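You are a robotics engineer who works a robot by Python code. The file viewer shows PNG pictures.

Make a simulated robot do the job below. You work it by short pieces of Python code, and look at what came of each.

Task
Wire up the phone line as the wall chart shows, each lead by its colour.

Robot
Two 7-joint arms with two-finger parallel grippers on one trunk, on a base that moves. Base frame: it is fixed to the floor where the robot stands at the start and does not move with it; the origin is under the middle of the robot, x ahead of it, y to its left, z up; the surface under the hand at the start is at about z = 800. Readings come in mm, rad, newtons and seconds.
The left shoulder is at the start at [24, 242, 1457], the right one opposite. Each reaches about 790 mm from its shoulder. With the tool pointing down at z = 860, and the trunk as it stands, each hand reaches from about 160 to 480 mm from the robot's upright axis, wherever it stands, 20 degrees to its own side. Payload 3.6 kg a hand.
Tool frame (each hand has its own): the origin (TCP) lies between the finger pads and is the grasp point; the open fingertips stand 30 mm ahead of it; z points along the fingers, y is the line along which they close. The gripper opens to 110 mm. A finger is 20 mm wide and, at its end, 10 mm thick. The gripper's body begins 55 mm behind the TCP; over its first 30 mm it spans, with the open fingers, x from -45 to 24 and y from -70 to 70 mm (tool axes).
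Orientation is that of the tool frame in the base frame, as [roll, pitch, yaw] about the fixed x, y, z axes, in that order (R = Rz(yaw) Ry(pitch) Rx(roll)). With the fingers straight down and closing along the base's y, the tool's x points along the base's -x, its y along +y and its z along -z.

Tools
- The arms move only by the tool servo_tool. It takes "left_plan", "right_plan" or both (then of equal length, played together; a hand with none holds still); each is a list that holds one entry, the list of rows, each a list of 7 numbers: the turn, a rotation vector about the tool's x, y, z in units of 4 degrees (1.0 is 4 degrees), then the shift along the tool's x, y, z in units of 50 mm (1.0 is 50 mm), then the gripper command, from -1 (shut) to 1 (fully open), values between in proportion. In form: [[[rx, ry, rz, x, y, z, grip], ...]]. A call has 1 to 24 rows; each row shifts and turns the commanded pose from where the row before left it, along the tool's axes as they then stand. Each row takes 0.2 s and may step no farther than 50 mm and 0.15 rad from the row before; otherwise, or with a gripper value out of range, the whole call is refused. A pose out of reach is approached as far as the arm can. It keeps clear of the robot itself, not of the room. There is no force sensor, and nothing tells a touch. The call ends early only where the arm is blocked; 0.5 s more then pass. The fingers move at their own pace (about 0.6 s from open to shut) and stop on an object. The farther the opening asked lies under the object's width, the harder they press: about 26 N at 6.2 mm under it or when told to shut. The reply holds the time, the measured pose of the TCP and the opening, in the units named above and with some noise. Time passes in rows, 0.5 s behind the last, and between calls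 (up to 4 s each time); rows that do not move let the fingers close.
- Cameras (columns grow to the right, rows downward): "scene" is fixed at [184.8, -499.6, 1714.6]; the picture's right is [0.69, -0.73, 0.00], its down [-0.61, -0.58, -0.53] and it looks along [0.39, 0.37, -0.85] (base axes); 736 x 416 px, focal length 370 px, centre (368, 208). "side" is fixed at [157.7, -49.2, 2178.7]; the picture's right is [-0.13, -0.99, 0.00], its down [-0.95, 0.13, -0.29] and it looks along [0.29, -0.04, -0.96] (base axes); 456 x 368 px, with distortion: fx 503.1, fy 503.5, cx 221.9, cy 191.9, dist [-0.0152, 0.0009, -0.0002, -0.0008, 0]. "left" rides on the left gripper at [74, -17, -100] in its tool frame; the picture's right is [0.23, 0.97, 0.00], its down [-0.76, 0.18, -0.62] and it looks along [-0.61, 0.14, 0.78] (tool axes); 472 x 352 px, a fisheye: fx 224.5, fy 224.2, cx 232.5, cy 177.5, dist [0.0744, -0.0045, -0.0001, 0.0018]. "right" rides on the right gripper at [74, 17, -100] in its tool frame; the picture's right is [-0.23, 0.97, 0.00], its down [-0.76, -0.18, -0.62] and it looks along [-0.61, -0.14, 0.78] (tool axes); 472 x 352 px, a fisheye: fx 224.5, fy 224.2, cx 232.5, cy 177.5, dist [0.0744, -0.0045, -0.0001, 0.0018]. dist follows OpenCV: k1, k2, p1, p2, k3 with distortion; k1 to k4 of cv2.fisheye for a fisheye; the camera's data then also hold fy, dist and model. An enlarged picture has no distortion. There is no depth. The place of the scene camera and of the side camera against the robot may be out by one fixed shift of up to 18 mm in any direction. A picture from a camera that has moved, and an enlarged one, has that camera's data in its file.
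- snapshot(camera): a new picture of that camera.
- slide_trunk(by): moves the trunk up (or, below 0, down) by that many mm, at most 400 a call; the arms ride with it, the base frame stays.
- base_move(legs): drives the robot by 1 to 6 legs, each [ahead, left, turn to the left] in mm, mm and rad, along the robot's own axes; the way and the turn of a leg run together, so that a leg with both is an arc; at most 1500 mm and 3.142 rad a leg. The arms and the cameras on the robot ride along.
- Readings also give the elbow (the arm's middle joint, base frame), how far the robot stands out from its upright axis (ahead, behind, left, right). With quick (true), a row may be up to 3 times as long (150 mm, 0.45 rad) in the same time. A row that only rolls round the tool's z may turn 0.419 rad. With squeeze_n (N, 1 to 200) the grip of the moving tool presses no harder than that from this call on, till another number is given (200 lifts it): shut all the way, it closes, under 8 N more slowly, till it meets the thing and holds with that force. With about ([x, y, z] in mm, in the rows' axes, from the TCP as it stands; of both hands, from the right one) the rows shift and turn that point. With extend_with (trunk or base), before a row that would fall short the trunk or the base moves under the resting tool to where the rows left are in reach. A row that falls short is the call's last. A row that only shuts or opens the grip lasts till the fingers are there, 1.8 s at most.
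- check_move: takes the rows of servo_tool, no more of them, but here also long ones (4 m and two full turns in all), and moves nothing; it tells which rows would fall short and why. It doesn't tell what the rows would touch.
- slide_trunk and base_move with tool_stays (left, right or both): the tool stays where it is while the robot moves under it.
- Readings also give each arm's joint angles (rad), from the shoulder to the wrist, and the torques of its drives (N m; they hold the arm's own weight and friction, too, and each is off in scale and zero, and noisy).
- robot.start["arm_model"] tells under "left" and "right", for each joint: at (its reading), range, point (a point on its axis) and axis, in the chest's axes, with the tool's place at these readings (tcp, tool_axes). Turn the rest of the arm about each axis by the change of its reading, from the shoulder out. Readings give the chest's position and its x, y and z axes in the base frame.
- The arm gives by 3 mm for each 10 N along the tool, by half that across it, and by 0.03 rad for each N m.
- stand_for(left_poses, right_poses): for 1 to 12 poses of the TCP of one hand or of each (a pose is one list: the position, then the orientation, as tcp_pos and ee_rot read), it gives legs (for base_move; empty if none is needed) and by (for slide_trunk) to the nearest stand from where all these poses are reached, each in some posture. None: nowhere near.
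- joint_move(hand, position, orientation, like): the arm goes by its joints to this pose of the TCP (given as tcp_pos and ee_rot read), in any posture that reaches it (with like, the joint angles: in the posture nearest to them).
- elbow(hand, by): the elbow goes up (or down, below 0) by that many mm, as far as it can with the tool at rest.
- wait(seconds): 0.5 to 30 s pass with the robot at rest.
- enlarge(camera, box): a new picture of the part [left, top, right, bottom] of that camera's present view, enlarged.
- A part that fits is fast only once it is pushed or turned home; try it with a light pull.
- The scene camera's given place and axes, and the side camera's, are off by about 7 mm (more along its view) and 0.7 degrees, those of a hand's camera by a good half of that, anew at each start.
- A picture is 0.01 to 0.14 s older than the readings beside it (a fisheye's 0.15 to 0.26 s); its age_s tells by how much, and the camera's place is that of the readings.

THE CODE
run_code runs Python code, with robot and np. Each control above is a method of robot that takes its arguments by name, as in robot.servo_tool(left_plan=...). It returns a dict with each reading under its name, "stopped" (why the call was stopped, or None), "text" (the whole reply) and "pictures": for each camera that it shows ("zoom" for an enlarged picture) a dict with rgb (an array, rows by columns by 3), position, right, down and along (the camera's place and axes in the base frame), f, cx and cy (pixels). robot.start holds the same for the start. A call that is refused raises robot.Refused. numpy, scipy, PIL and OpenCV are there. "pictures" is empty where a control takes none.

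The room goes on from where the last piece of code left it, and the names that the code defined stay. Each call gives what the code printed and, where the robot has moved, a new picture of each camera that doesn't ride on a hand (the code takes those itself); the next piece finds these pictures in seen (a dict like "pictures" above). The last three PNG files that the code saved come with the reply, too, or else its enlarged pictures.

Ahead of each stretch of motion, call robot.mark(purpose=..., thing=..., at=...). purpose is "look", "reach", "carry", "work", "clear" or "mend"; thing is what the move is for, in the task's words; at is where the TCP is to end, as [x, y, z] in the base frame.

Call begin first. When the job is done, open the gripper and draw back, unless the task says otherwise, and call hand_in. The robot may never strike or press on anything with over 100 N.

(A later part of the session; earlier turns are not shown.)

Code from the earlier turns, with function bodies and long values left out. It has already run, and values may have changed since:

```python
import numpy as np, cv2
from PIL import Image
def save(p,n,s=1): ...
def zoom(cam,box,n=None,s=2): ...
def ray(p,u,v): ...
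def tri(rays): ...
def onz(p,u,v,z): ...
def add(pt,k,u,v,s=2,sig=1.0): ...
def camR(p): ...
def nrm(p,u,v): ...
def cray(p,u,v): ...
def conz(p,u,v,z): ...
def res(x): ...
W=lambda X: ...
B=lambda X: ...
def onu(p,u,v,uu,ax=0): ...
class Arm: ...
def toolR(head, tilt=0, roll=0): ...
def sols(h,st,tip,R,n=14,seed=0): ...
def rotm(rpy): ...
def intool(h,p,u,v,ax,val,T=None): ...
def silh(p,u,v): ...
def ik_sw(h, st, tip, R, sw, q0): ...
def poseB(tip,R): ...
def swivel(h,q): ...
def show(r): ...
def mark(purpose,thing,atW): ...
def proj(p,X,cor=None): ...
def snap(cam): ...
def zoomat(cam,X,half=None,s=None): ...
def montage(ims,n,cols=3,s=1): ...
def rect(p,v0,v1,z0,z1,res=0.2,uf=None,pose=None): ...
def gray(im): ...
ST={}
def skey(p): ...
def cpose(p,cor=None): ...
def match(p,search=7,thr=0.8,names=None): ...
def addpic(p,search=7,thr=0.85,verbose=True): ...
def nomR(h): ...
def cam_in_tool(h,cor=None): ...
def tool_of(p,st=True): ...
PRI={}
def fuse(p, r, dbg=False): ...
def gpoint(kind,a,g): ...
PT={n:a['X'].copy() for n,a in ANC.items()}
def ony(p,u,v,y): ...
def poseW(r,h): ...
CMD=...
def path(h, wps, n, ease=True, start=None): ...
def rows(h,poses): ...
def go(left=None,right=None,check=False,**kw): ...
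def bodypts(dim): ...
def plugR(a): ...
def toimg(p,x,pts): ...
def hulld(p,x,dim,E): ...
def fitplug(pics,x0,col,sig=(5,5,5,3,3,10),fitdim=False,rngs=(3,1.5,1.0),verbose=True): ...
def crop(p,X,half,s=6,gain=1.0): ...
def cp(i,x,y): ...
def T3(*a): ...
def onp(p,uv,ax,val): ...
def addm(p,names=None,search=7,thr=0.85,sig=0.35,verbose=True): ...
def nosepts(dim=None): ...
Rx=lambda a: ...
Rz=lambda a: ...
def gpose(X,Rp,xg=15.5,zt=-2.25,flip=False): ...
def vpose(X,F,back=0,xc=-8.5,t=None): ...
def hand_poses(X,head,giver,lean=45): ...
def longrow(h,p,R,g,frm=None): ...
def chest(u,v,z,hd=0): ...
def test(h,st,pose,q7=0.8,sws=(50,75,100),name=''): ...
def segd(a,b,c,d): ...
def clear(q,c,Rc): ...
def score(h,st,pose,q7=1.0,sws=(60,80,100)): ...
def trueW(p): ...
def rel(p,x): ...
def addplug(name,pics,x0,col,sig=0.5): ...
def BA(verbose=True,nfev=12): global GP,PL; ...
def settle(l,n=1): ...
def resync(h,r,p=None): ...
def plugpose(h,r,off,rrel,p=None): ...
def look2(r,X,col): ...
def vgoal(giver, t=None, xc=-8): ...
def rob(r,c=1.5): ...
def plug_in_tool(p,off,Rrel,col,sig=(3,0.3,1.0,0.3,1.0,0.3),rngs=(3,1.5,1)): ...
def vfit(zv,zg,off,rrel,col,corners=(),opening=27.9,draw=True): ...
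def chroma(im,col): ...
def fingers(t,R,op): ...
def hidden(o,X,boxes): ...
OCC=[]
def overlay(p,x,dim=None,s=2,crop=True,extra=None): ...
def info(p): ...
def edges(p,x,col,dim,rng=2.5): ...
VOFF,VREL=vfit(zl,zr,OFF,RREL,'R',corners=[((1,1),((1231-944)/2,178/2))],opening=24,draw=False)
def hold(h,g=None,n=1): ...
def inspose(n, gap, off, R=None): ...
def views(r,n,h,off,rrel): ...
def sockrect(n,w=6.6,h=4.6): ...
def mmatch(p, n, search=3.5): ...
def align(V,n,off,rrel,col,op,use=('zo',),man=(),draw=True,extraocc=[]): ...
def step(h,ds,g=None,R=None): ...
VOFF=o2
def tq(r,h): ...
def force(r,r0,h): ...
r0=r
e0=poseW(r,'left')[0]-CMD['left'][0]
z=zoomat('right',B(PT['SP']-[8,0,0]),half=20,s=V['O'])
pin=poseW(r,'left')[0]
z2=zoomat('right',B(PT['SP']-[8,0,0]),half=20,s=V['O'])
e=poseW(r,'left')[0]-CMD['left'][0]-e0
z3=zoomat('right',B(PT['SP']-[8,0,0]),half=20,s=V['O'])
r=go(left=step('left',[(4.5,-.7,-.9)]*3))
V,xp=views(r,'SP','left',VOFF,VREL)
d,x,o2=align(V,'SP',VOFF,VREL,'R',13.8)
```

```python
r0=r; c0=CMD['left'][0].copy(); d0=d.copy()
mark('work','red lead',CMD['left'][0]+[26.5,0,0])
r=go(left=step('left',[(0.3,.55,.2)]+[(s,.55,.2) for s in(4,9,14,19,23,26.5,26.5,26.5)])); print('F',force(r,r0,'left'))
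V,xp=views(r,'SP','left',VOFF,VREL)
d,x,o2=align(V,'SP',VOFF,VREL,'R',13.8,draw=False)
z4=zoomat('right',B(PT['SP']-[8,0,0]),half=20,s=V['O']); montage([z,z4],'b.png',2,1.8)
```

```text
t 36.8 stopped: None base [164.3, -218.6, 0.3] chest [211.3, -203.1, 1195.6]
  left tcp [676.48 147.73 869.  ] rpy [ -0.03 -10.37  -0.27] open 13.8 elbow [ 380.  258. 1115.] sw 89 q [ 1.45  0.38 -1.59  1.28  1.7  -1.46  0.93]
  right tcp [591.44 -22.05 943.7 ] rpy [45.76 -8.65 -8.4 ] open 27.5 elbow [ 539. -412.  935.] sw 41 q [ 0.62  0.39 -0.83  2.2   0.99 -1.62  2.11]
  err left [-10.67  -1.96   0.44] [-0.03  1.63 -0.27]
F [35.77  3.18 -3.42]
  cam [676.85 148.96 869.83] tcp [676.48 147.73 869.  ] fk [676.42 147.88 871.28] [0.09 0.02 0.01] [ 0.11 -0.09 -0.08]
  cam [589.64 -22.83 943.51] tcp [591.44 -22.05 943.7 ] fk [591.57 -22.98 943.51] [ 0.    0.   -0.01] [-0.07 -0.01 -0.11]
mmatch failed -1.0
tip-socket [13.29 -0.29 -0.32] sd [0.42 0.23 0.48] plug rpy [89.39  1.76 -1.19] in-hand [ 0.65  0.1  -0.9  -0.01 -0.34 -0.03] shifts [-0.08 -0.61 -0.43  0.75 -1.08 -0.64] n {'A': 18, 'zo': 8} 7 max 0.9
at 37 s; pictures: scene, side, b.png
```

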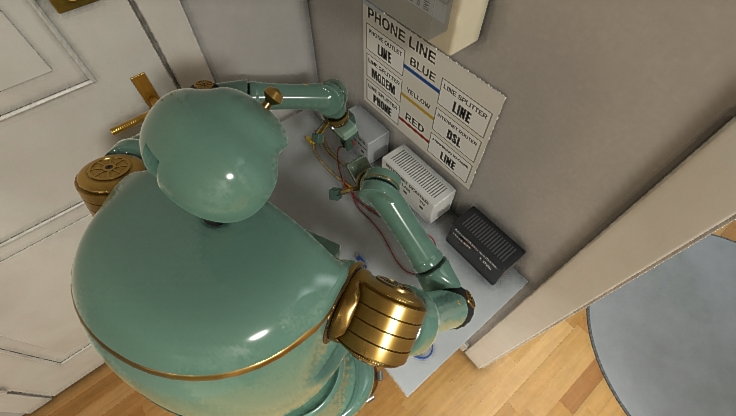

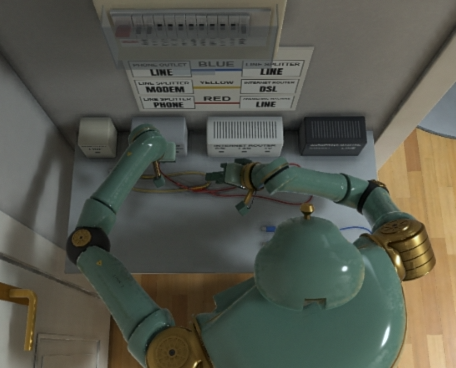

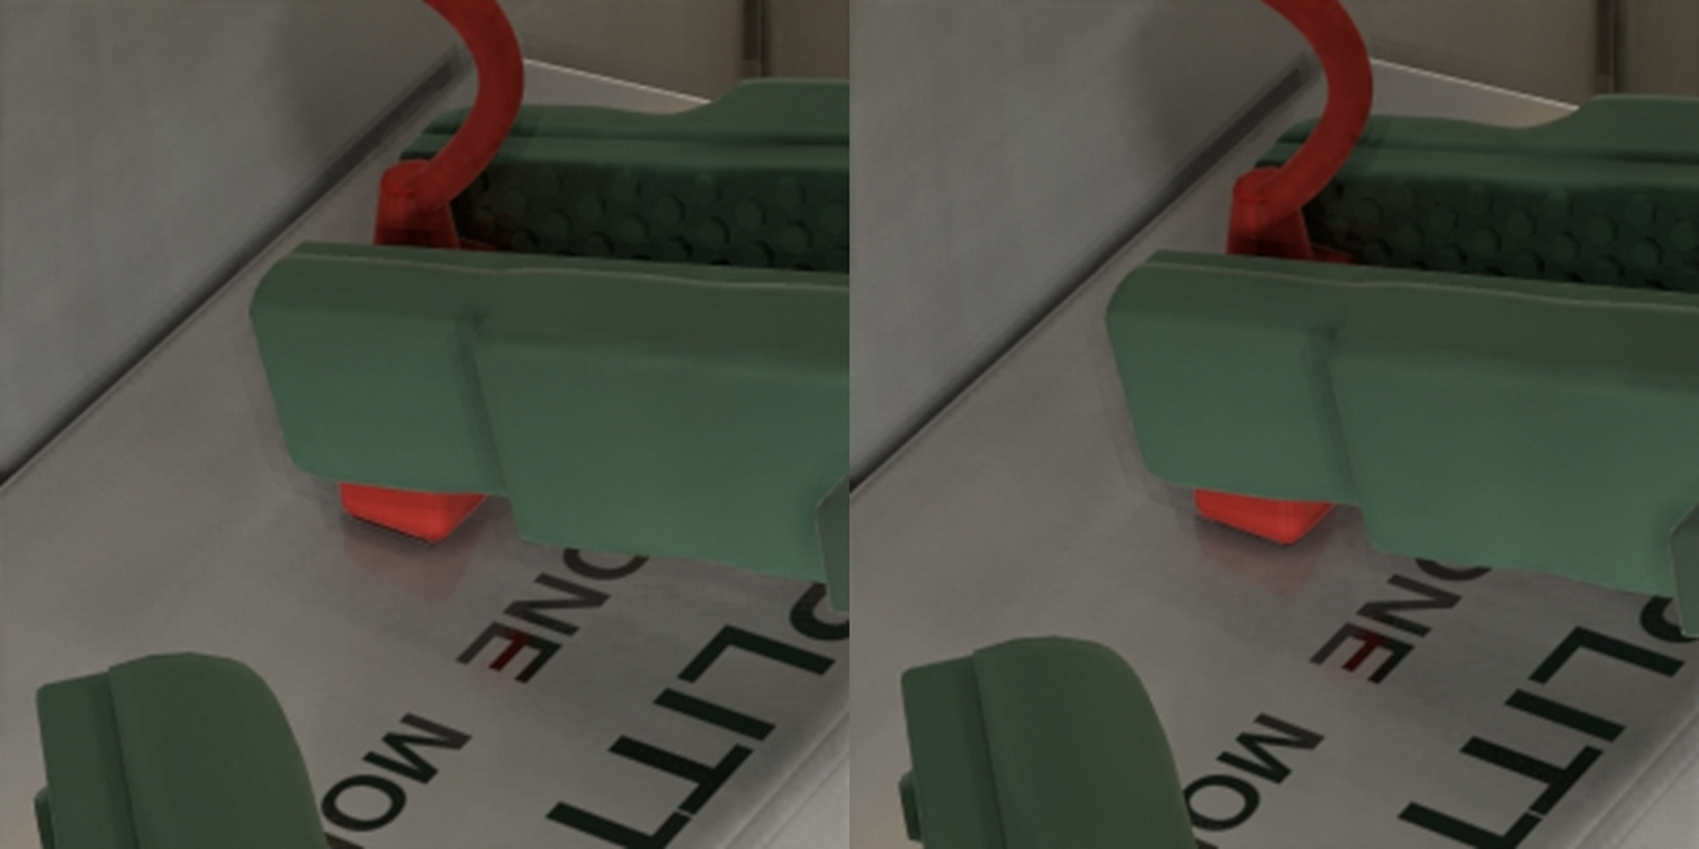

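```python
mark('work','red lead',CMD['left'][0]+[-16.7,0,0])
r=go(left=step('left',[(-6,0,0),(-12,0,0),(-16.7,0,0),(-16.7,0,0),(-16.7,0,0)])); print('F',force(r,r0,'left'))
V,xp=views(r,'SP','left',VOFF,VREL)
d,x,o2=align(V,'SP',VOFF,VREL,'R',13.8,draw=False)
z5=zoomat('right',B(PT['SP']-[8,0,0]),half=20,s=V['O']); montage([z2,z5],'b.png',2,1.8)
```

```text
t 37.9 stopped: None base [164.9, -218.6, 0.298] chest [217.5, -203.2, 1194.4]
  left tcp [673.51 148.04 868.2 ] rpy [  0.03 -12.09   0.02] open 13.7 elbow [ 374.  269. 1114.] sw 89 q [ 1.44  0.42 -1.59  1.36  1.65 -1.44  0.98]
  right tcp [595.16 -22.65 940.7 ] rpy [45.58 -8.37 -8.46] open 27.5 elbow [ 539. -410.  937.] sw 41 q [ 0.62  0.39 -0.83  2.2   0.99 -1.62  2.11]
  err left [ 3.06 -1.66 -0.36] [ 0.03 -0.09  0.03]
F [-6.19 -0.69  3.6 ]
  cam [673.93 148.76 869.54] tcp [673.51 148.04 868.2 ] fk [673.63 147.79 868.27] [-0.02  0.09  0.02] [ 0.03  0.14 -0.02]
  cam [595.72 -23.44 940.68] tcp [595.16 -22.65 940.7 ] fk [596.31 -22.87 941.07] [-0.09  0.07 -0.02] [-0.05 -0.06 -0.04]
mmatch failed -1.0
tip-socket [12.33 -0.31 -0.24] sd [0.4  0.23 0.42] plug rpy [89.61 -0.2  -0.89] in-hand [ 0.58  0.19 -0.78 -0.02 -0.52 -0.03] shifts [ 1.04 -0.79 -1.28  0.42 -0.57 -0.07] n {'A': 18, 'zo': 10} 7 max 1.1
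at 38 s; pictures: scene, side, b.png
```

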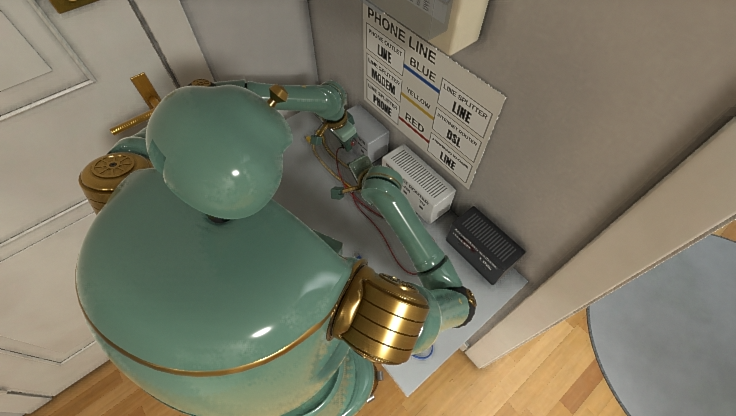

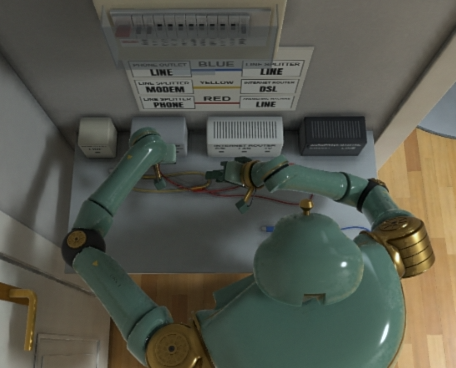

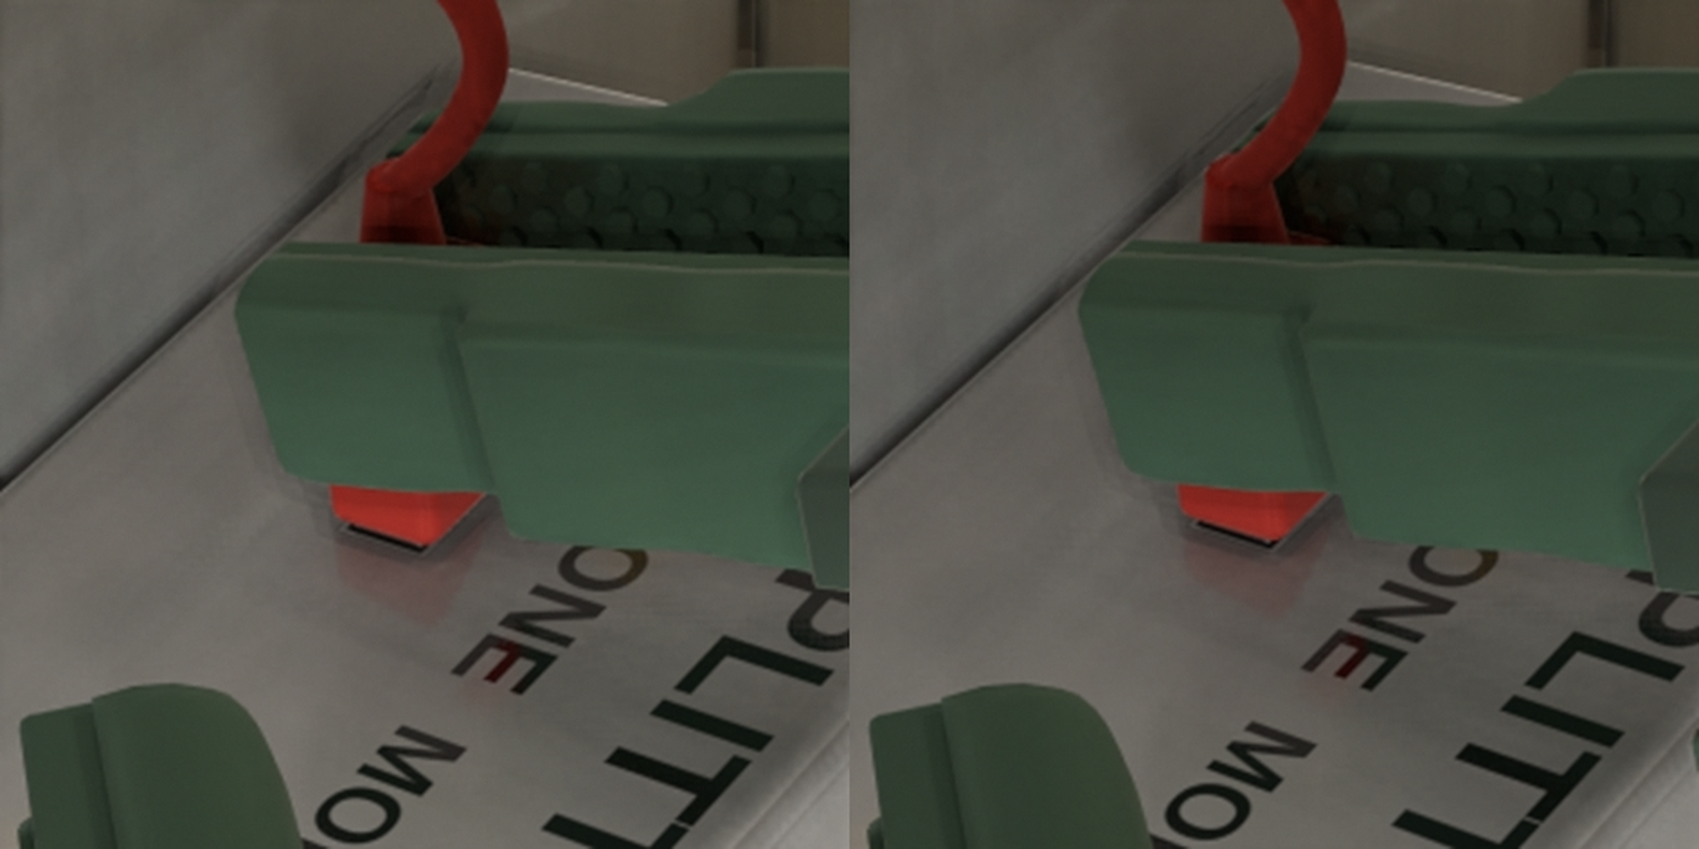

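```python
VOFF=o2
for i in range(2):
    mark('work','red lead',CMD['left'][0]+[-1.25,0,0])
    r=go(left=step('left',[(-1.25,0,0)]*2)); print('F',force(r,r0,'left'))
    V,xp=views(r,'SP','left',VOFF,VREL)
    d,x,o2=align(V,'SP',VOFF,VREL,'R',13.8,draw=False)
    if d[0]<11.3: break
z6=zoomat('right',B(PT['SP']-[8,0,0]),half=20,s=V['O']); montage([z5,z6],'b.png',2,1.8)
```

```text
t 38.5 stopped: None base [164.4, -218.6, 0.3] chest [215.6, -202.3, 1194.5]
  left tcp [667.98 148.6  867.8 ] rpy [ -0.03 -11.63  -0.04] open 13.7 elbow [ 372.  270. 1113.] sw 90 q [ 1.45  0.43 -1.6   1.38  1.66 -1.44  0.98]
  right tcp [594.2  -21.57 940.4 ] rpy [45.58 -8.48 -8.35] open 27.5 elbow [ 537. -411.  936.] sw 41 q [ 0.62  0.39 -0.83  2.2   0.99 -1.62  2.11]
  err left [-1.21 -1.1  -0.76] [-0.03  0.37 -0.05]
F [-2.46  0.97  6.3 ]
  cam [668.79 149.88 868.69] tcp [667.98 148.6  867.8 ] fk [668.79 149.08 869.18] [ 0.03  0.11 -0.05] [ 0.12  0.   -0.05]
  cam [593.54 -22.29 940.01] tcp [594.2  -21.57 940.4 ] fk [594.29 -21.81 941.53] [-0.13 -0.08  0.02] [-0.01 -0.12 -0.06]
mmatch failed 0.5927679485316162
tip-socket [ 8.36 -0.24 -0.2 ] sd [0.4  0.28 0.42] plug rpy [89.48  0.19 -0.92] in-hand [-0.08 -0.02  0.19 -0.01 -0.57 -0.01] shifts [ 2.29 -1.76  0.05  1.58 -1.25  0.83] n {'A': 18, 'zo': 10} 5 max 1.8
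at 39 s; pictures: scene, side, b.png
```

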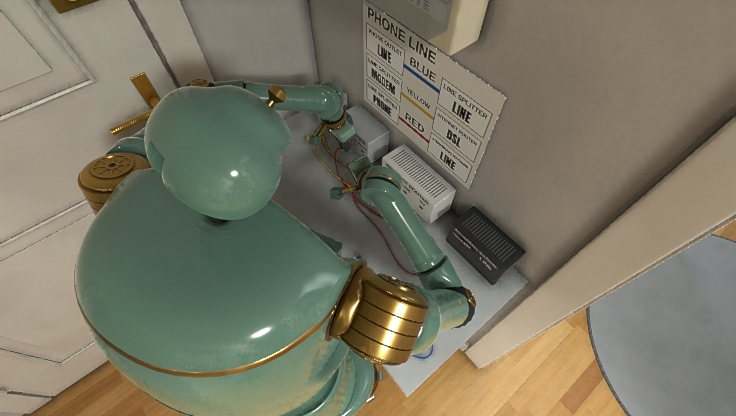

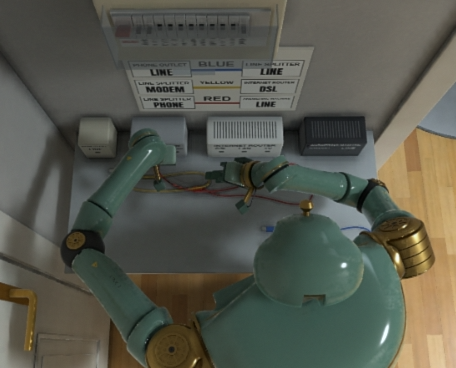

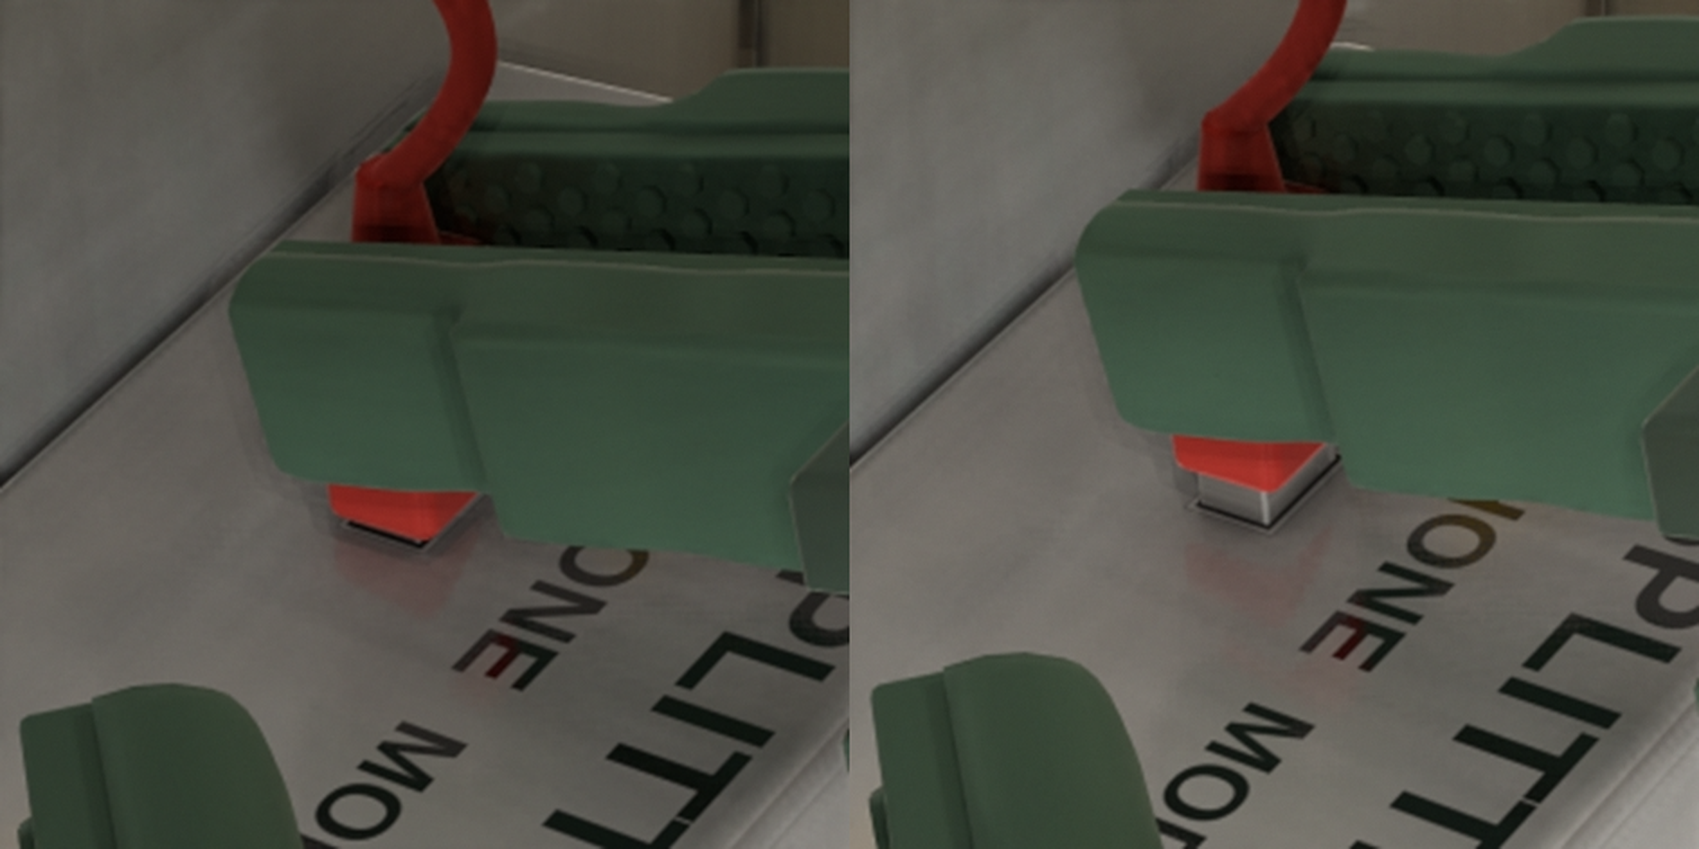

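```python
mark('work','red lead',CMD['left'][0]+[11.5,0,0])
r=go(left=step('left',[(4,0,0),(8,0,0),(11.5,0,0),(11.5,0,0)])); print('F',force(r,r0,'left'))
V,xp=views(r,'SP','left',VOFF,VREL); d,x,o2=align(V,'SP',VOFF,VREL,'R',13.8,draw=False)
z7=zoomat('right',B(PT['SP']-[8,0,0]),half=20,s=V['O'])
assert d[0]>12.5
r=go(left=step('left',[(-5,0,0),(-9.8,0,0),(-9.8,0,0),(-9.8,0,0)])); print('F',force(r,r0,'left'))
V,xp=views(r,'SP','left',VOFF,VREL); d,x,o2=align(V,'SP',VOFF,VREL,'R',13.8,draw=False)
z8=zoomat('right',B(PT['SP']-[8,0,0]),half=20,s=V['O']); montage([z7,z8],'b.png',2,1.8)
```

```text
t 39.5 stopped: None base [164.5, -218.6, 0.3] chest [214.4, -203.6, 1194.9]
  left tcp [675.5  148.21 869.  ] rpy [ -0.03 -11.29  -0.15] open 13.7 elbow [ 377.  261. 1112.] sw 89 q [ 1.45  0.4  -1.59  1.32  1.68 -1.45  0.95]
  right tcp [592.99 -22.34 940.8 ] rpy [45.58 -8.48 -8.46] open 27.5 elbow [ 537. -411.  936.] sw 41 q [ 0.62  0.39 -0.83  2.2   0.99 -1.62  2.11]
  err left [-5.19 -1.49  0.44] [-0.03  0.71 -0.16]
F [11.87  1.92  2.37]
  cam [677.   147.99 868.09] tcp [675.5  148.21 869.  ] fk [675.63 147.9  869.72] [-0.03  0.01  0.05] [-0.03  0.07  0.05]
  cam [593.84 -21.86 940.36] tcp [592.99 -22.34 940.8 ] fk [593.59 -23.2  942.36] [-0.04  0.1  -0.03] [ 0.09 -0.01  0.  ]
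mmatch failed -0.068624315689326
tip-socket [11.4  -0.47 -0.16] sd [0.52 0.3  0.55] plug rpy [89.56  0.66 -1.16] in-hand [ 0.47 -0.12 -0.92 -0.04 -0.55  0.03] shifts [-1.95  0.14  0.05  0.66 -0.16  0.39] n {'A': 18, 'zo': 1} 4 max 1.5
Traceback (most recent call last):
  File "code60", line 5, in <module>
    assert d[0]>12.5
           ^^^^^^^^^
AssertionError
at 39 s; pictures: scene, side, 256_zoom.png, 258_zoom.png, 259_zoom.png
```

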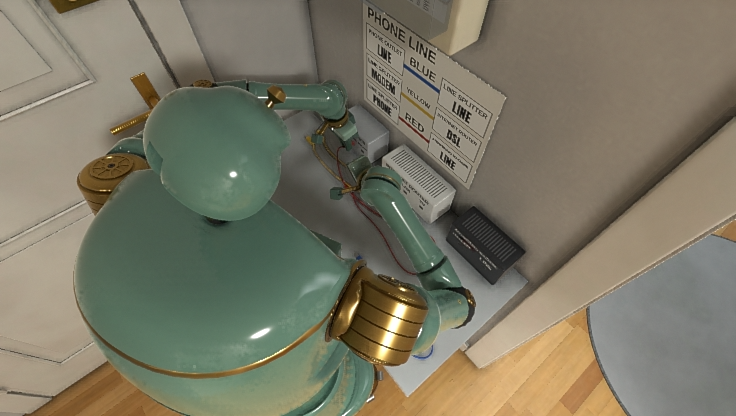

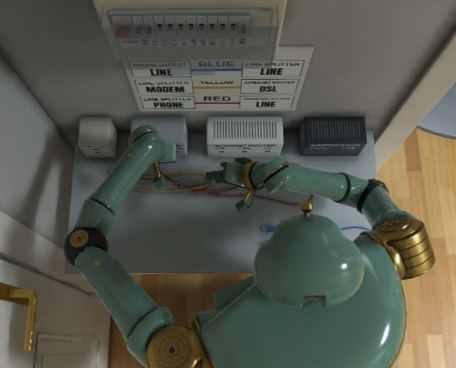

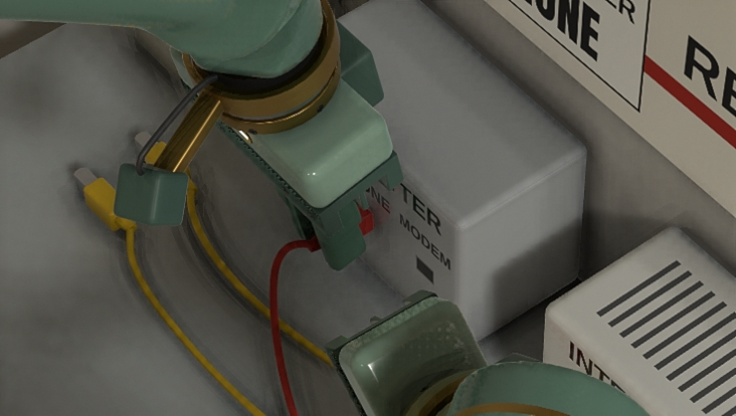

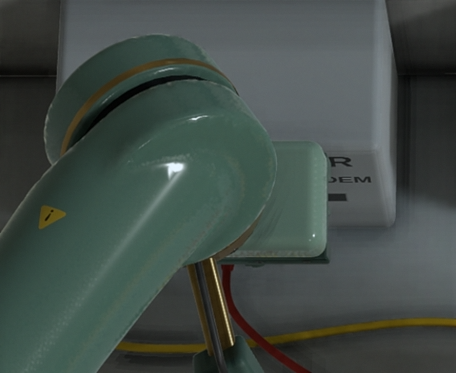

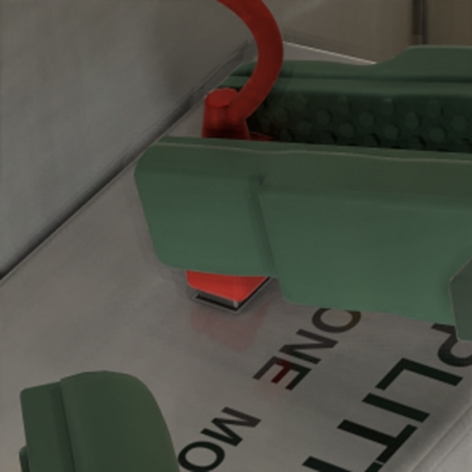

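```python
V,xp=views(r,'SP','left',VOFF,VREL); d,x,o2=align(V,'SP',VOFF,VREL,'R',13.8,draw=False)
z7b=zoomat('right',B(PT['SP']-[8,0,0]),half=20,s=V['O']); montage([z7,z7b],'b.png',2,1.8)
Image.fromarray(overlay(V['zc'],x,crop=True,s=4)).save('a.png')
```

```text
cam [677.   147.99 868.09] tcp [675.5  148.21 869.  ] fk [675.63 147.9  869.72] [-0.03  0.01  0.05] [-0.03  0.07  0.05]
  cam [593.84 -21.86 940.36] tcp [592.99 -22.34 940.8 ] fk [593.59 -23.2  942.36] [-0.04  0.1  -0.03] [ 0.09 -0.01  0.  ]
mmatch failed -1.0
tip-socket [11.39 -0.48 -0.14] sd [0.52 0.3  0.55] plug rpy [89.56  0.63 -1.15] in-hand [ 0.48 -0.12 -0.94 -0.04 -0.58  0.02] shifts [-1.94  0.14  0.04  0.65 -0.16  0.39] n {'A': 18, 'zo': 1} 4 max 1.5
at 39 s; pictures: b.png, a.png
```

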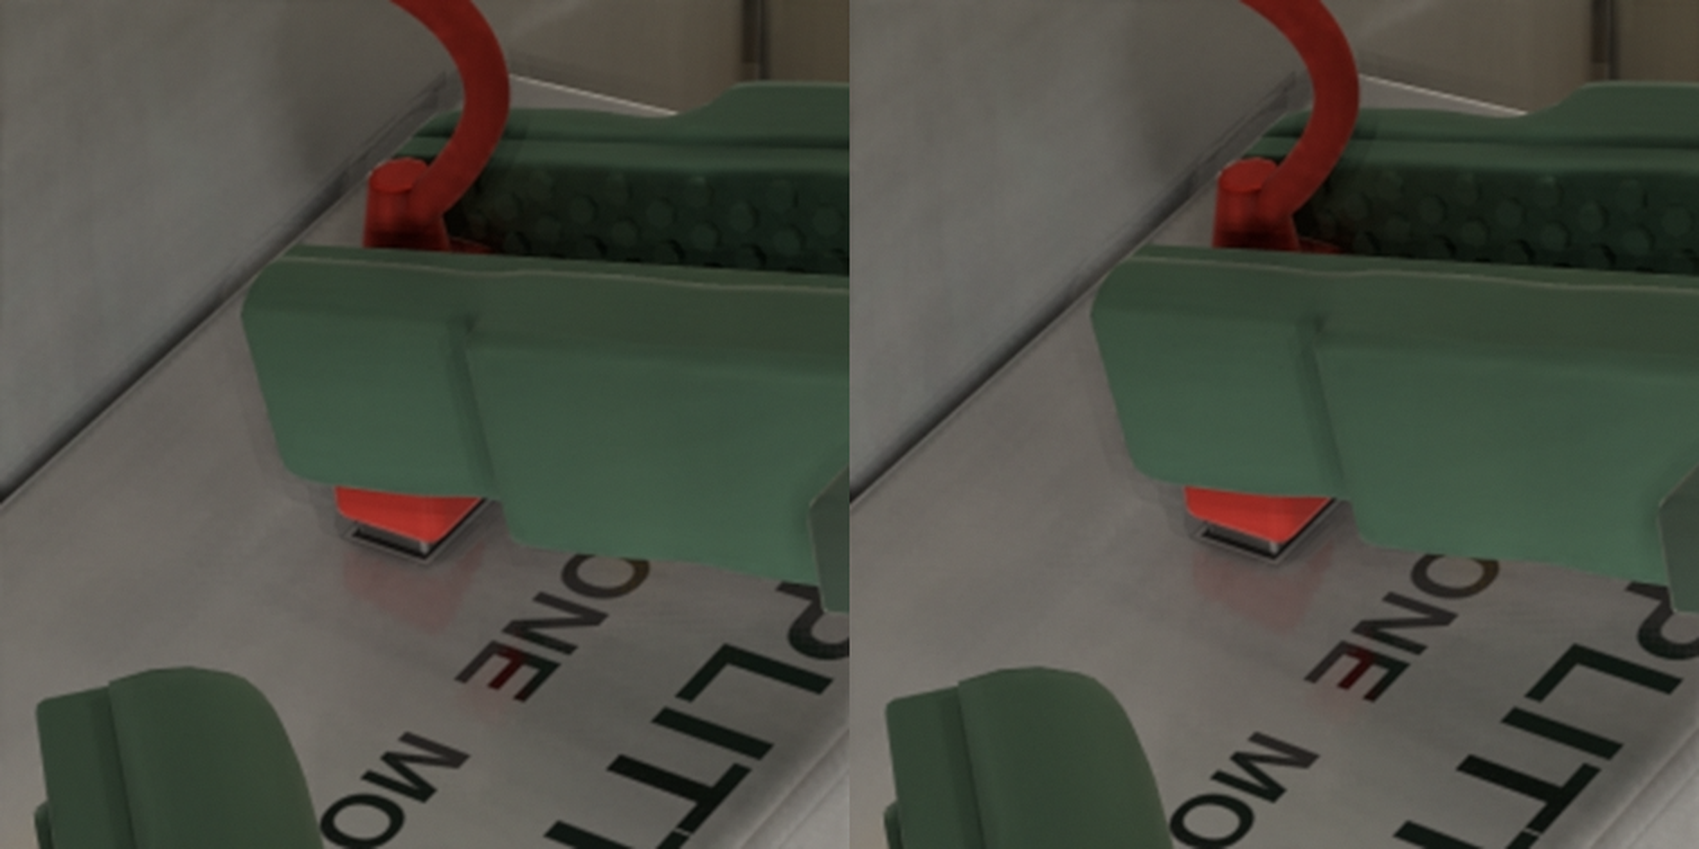

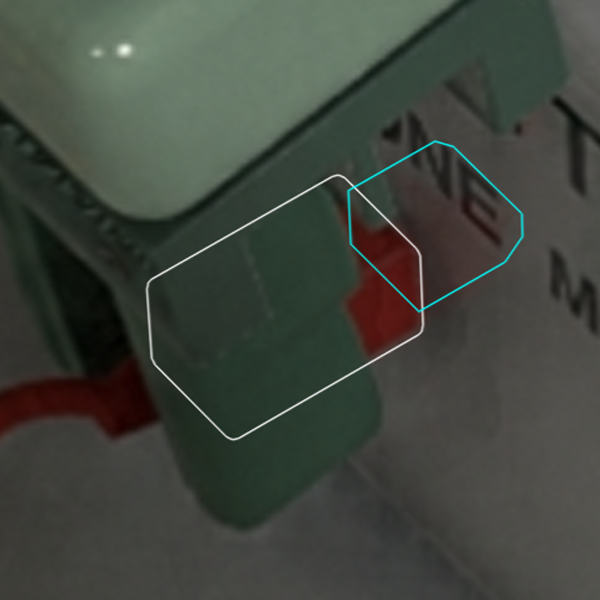

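```python
mark('work','red lead',CMD['left'][0]+[4,0,0])
r=go(left=step('left',[(4,0,0)]*3)); print('F',force(r,r0,'left'))
V,xp=views(r,'SP','left',VOFF,VREL); d,x,o2=align(V,'SP',VOFF,VREL,'R',13.8,draw=False)
z7=zoomat('right',B(PT['SP']-[8,0,0]),half=20,s=V['O'])
assert d[0]>12.5
r=go(left=step('left',[(-7,0,0),(-13.3,0,0),(-13.3,0,0),(-13.3,0,0)])); print('F',force(r,r0,'left'))
V,xp=views(r,'SP','left',VOFF,VREL); d,x,o2=align(V,'SP',VOFF,VREL,'R',13.8,draw=False)
z8=zoomat('right',B(PT['SP']-[8,0,0]),half=20,s=V['O']); montage([z7,z8],'b.png',2,1.8)
```

```text
t 40.1 stopped: None base [164.4, -218.6, 0.3] chest [212.1, -202.6, 1193.9]
  left tcp [675.91 148.16 869.3 ] rpy [ -0.15 -10.71  -0.04] open 13.7 elbow [ 378.  258. 1112.] sw 89 q [ 1.45  0.39 -1.59  1.3   1.69 -1.46  0.94]
  right tcp [592.51 -22.51 942.4 ] rpy [45.7  -8.59 -8.35] open 27.5 elbow [ 537. -411.  936.] sw 41 q [ 0.62  0.39 -0.83  2.2   0.99 -1.62  2.11]
  err left [-8.78 -1.53  0.74] [-0.15  1.29 -0.07]
F [23.81  2.42  1.6 ]
  cam [676.95 148.79 868.96] tcp [675.91 148.16 869.3 ] fk [675.25 148.7  868.83] [-0.13  0.02  0.08] [-0.11 -0.06  0.15]
  cam [592.7  -21.57 942.2 ] tcp [592.51 -22.51 942.4 ] fk [591.44 -22.39 941.88] [ 0.04 -0.08  0.02] [ 0.08 -0.13 -0.06]
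mmatch failed -1.0
tip-socket [13.31 -0.24 -0.37] sd [0.42 0.23 0.48] plug rpy [89.52  1.36 -1.08] in-hand [ 0.26 -0.06 -0.34 -0.02 -0.42  0.01] shifts [-0.06 -0.53 -0.05  0.41 -0.8  -0.42] n {'A': 18, 'zo': 8} 7 max 0.6
t 41.1 stopped: None base [164.9, -218.6, 0.298] chest [216.2, -203.9, 1193.1]
  left tcp [674.06 148.41 868.6 ] rpy [  0.03 -11.97   0.02] open 13.7 elbow [ 377.  268. 1113.] sw 89 q [ 1.44  0.42 -1.59  1.36  1.65 -1.44  0.97]
  right tcp [596.44 -22.48 940.1 ] rpy [45.7  -8.42 -8.52] open 27.5 elbow [ 537. -410.  935.] sw 41 q [ 0.62  0.39 -0.83  2.2   0.99 -1.62  2.11]
  err left [ 2.67 -1.28  0.04] [0.03 0.03 0.03]
F [-5.84  1.19  2.94]
  cam [674.13 148.47 867.65] tcp [674.06 148.41 868.6 ] fk [673.68 148.12 867.64] [0.08 0.1  0.19] [0.03 0.   0.16]
  cam [595.44 -23.44 941.49] tcp [596.44 -22.48 940.1 ] fk [595.01 -23.61 939.86] [ 0.05  0.01 -0.06] [ 0.05 -0.01 -0.03]
mmatch failed 0.33172418095038453
tip-socket [12.88 -0.17 -0.26] sd [0.4  0.23 0.42] plug rpy [89.53  0.1  -1.09] in-hand [ 0.16  0.   -0.21 -0.03 -0.32 -0.  ] shifts [ 1.63 -0.19  0.58  0.02 -0.82 -0.57] n {'A': 18, 'zo': 9} 7 max 1.3
at 41 s; pictures: scene, side, b.png
```

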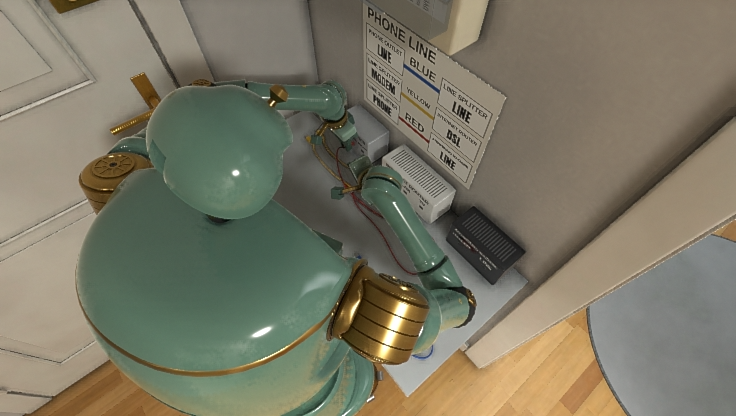

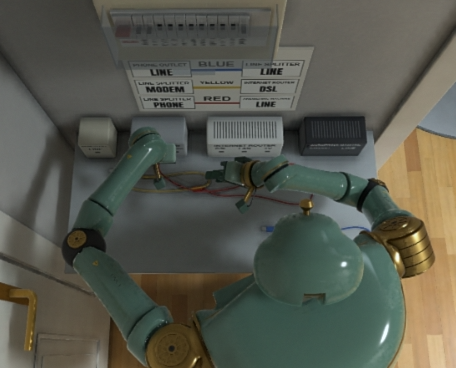

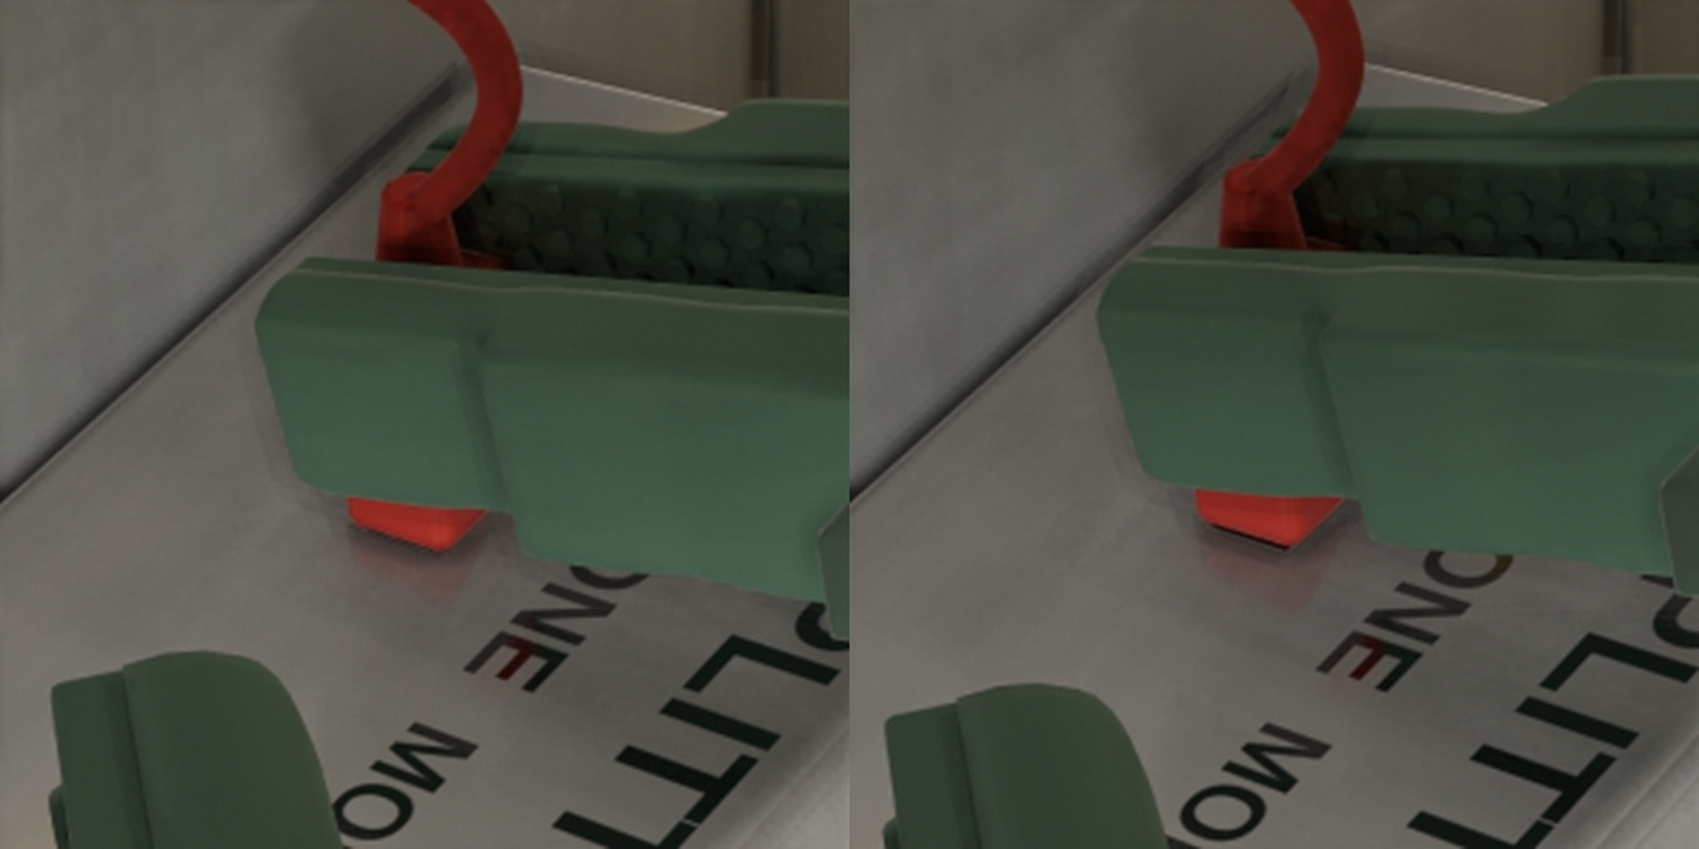

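```python
def release(h,back=4.5,op=25):
    return step(h,[(back,0,0),(back,0,0)])+step(h,[(back,0,0)],g=op)
xYn=np.r_[PT['Yn'],0,0,91.2]
g=gpose(xYn[:3],Rz(xYn[5]),xg=14.7,zt=-3.5); hov=g[0]+[0,0,28]
pl=release('left'); p0,R0_,_=pl[-1]
mark('clear','red lead',p0-R0_[:,2]*40)
pl+=path('left',[(p0-R0_[:,2]*38,R0_,26)],3,start=pl[-1])
r=go(left=pl)
p0,R0_,_=CMD['left']
pl=settle(path('left',[((645,205,908),toolR(38,6),26),(hov+[0,-6,16],toolR(84),25),(hov,g[1],24)],14),1)
mark('reach','yellow lead',hov)
r=go(left=pl)
def hoverfit(r,h,x0,col,op):
    S=snap(h); fuse(S,r,True); z=zoomat(h,B(x0[:3]),half=45,s=S); OCC[:]=fingers(*trueW(S),op)
    x=fitplug([z],x0,col,sig=(4,4,0.7,.4,.4,4),rngs=(4,2,1)); o,Rr=rel(S,x); print('in tool',o,'yaw',np.degrees(np.arctan2(Rr[1,0],-Rr[0,0])))
    return S,z,x,o,Rr
S,zh,x,o,Rr=hoverfit(r,'left',xYn,'Y',24)
montage([overlay(zh,x,crop=False)],'a.png',1)
save(zoomat('scene',B((640,110,820))),'b.png',2)
```

```text
t 42.9 stopped: None base [164.6, -218.6, 0.3] chest [216.2, -202.4, 1195.8]
  left tcp [668.53 148.27 907.3 ] rpy [  0.09 -12.26  -0.27] open 25.0 elbow [ 370.  276. 1137.] sw 91 q [ 1.52  0.46 -1.6   1.45  1.73 -1.49  1.02]
  right tcp [593.99 -23.72 940.2 ] rpy [45.7  -8.54 -8.52] open 27.5 elbow [ 537. -410.  935.] sw 41 q [ 0.61  0.39 -0.83  2.2   0.99 -1.62  2.11]
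  err left [ 0.54 -1.43  1.57] [ 0.09 -0.26 -0.25]
t 46.0 stopped: None base [164.6, -218.6, 0.3] chest [216.3, -202.3, 1195.8]
  left tcp [620.5  280.61 863.6 ] rpy [ 0.21  0.11 91.13] open 25.0 elbow [ 345.  299. 1136.] sw 97 q [ 1.53  0.57 -1.72  1.16  1.98 -1.53  2.21]
  right tcp [593.97 -23.62 940.4 ] rpy [45.7  -8.54 -8.52] open 27.5 elbow [ 537. -410.  935.] sw 41 q [ 0.61  0.39 -0.83  2.2   0.99 -1.62  2.11]
  err left [ 0.42 -1.51  1.55] [-0.12  0.2  -0.07]
  cam [619.95 282.12 864.15] tcp [620.5  280.61 863.6 ] fk [620.9  282.98 864.05] [ 0.05 -0.03  0.19] [0.05 0.01 0.12]
plug [620.87 266.17 811.63  -2.02   0.02  91.47] dim [25.  12.5 14.5  1.1] n [64] med 0.17
in tool [15.8  -0.86 52.56] yaw 0.5232008562044306
at 46 s; pictures: scene, side, a.png, b.png
```

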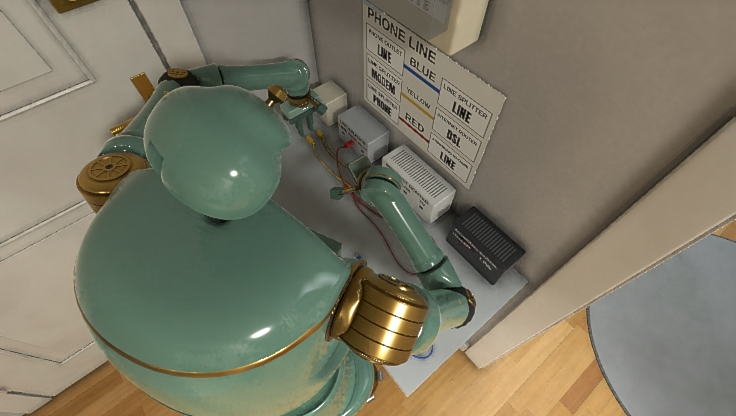

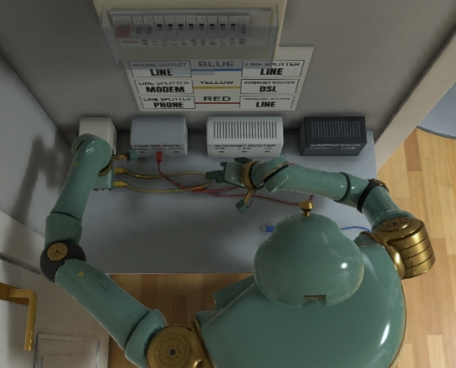

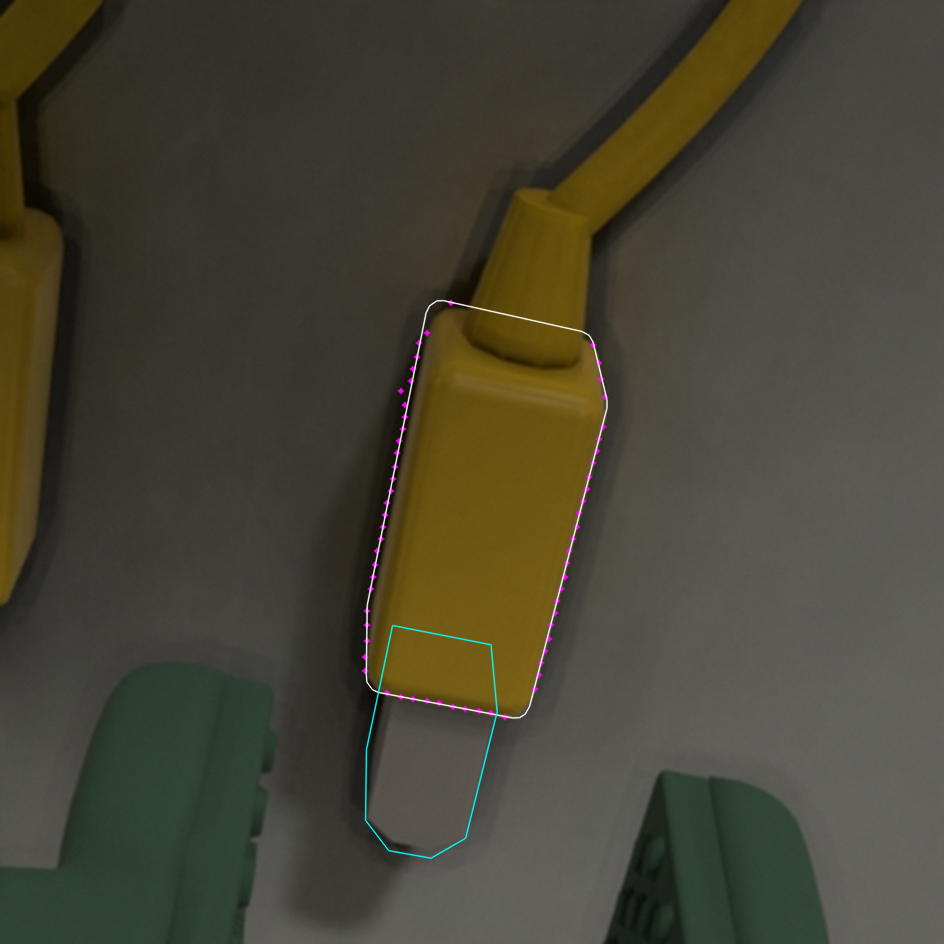

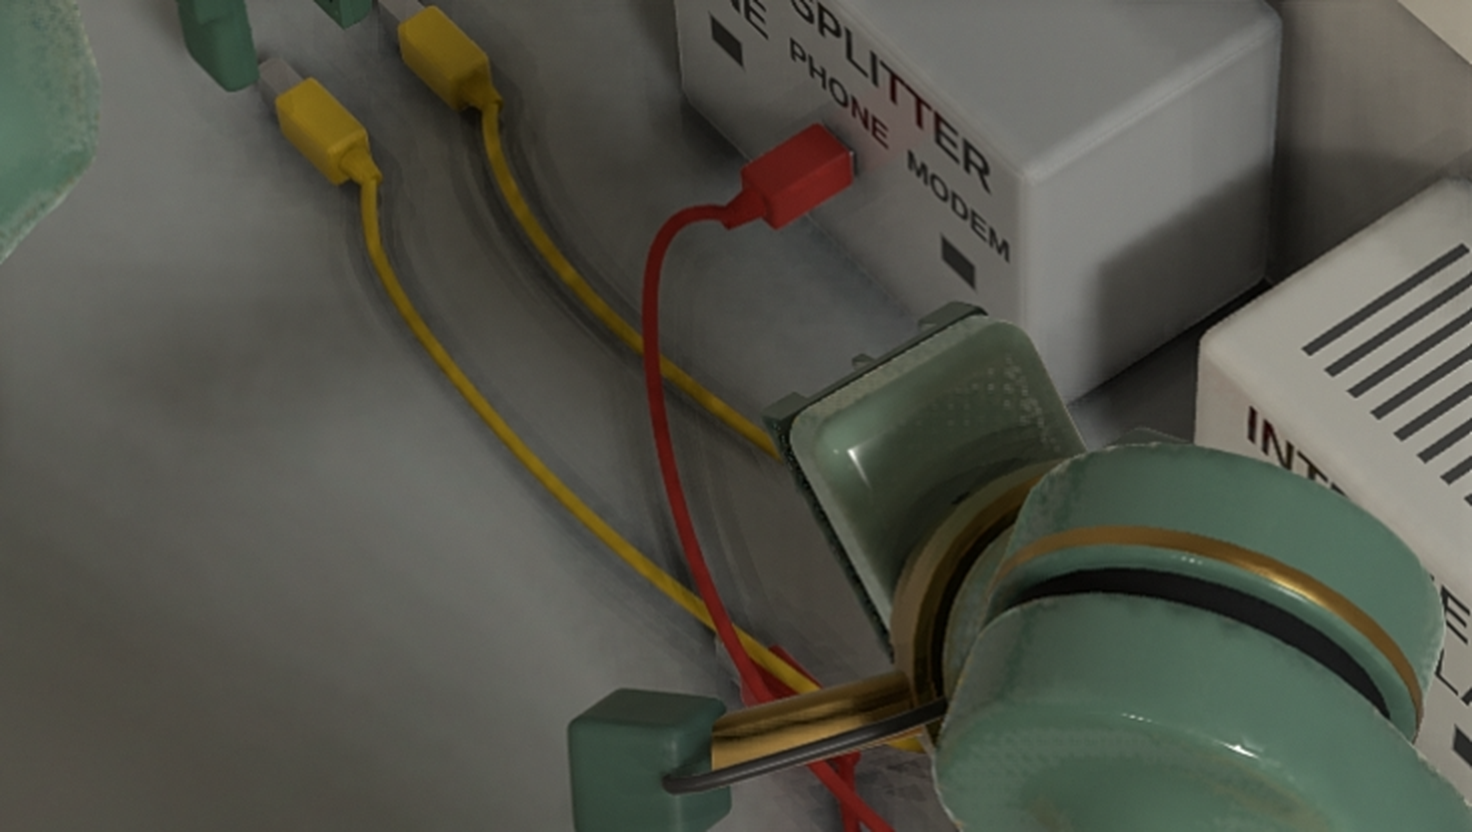

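```python
ZP=807.4
def hoverfit(r,h,x0,col,op):
    S=snap(h); fuse(S,r,True); ST[skey(S)]=PRI[skey(S)]; z=zoomat(h,B(x0[:3]),half=45,s=S); OCC[:]=fingers(*trueW(S),op)
    x=fitplug([z],x0,col,sig=(4,4,0.08,.05,.05,4),rngs=(4,2,1)); o,Rr=rel(S,x); print('in tool',o,'yaw',np.degrees(np.arctan2(Rr[1,0],-Rr[0,0])))
    return S,z,x,o,Rr
S,zh,x,o,Rr=hoverfit(r,'left',np.r_[xYn[:2],ZP,0,0,91.2],'Y',25)
def descend(h,o,goal=(14.7,0,26.8),op=22,dyaw=0):
    p,R,_=CMD[h]; d=o-np.array(goal); R1=Rz(dyaw)@R; p1=p+R@d
    return [(p+R@[d[0],d[1],d[2]*f],R1,op) for f in(.4,.75,.95,1)]+[(p1,R1,op),(p1,R1,0)]
pl=descend('left',o); mark('reach','yellow lead',pl[-1][0])
r=go(left=pl)
def ingrip(r,h,col,off=(14.7,0,26.6)):
    S=snap(h); fuse(S,r); t,R=trueW(S); z=zoomat(h,B(t+R@off),half=45,s=S); OCC[:]=fingers(t,R,r[h+'_opening'])
    o,Rr,x=plug_in_tool(z,np.array(off,float),toolR(0).T,col,sig=(3,0.3,0.5,0.3,1.0,0.3)); return o,Rr,overlay(z,x,crop=False)
OFF,RREL,im=ingrip(r,'left','Y'); Image.fromarray(im).save('a.png')
```

```text
cam [619.95 282.12 864.15] tcp [620.5  280.61 863.6 ] fk [620.9  282.98 864.05] [ 0.05 -0.03  0.19] [0.05 0.01 0.12]
plug [620.79 267.03 807.96  -1.57  -0.    90.87] dim [25.  12.5 14.5  1.1] n [62] med 1.08
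in tool [14.21 -0.52 55.95] yaw -0.16115908862158174
t 47.6 stopped: None base [164.6, -218.6, 0.3] chest [216.2, -202.3, 1195.8]
  left tcp [621.17 283.83 834.7 ] rpy [-0.03 -0.23 90.9 ] open 11.9 elbow [ 347.  294. 1123.] sw 97 q [ 1.47  0.55 -1.72  1.1   1.92 -1.47  2.16]
  right tcp [593.88 -23.64 940.3 ] rpy [45.7  -8.54 -8.52] open 27.5 elbow [ 537. -410.  935.] sw 41 q [ 0.61  0.39 -0.83  2.2   0.99 -1.62  2.11]
  err left [0.59 1.2  1.8 ] [ 0.23 -0.03 -0.3 ]
in tool [16.04  0.03 24.64] rot [0.78 0.2  0.33] n 47 med 0.83
at 48 s; pictures: scene, side, a.png
```

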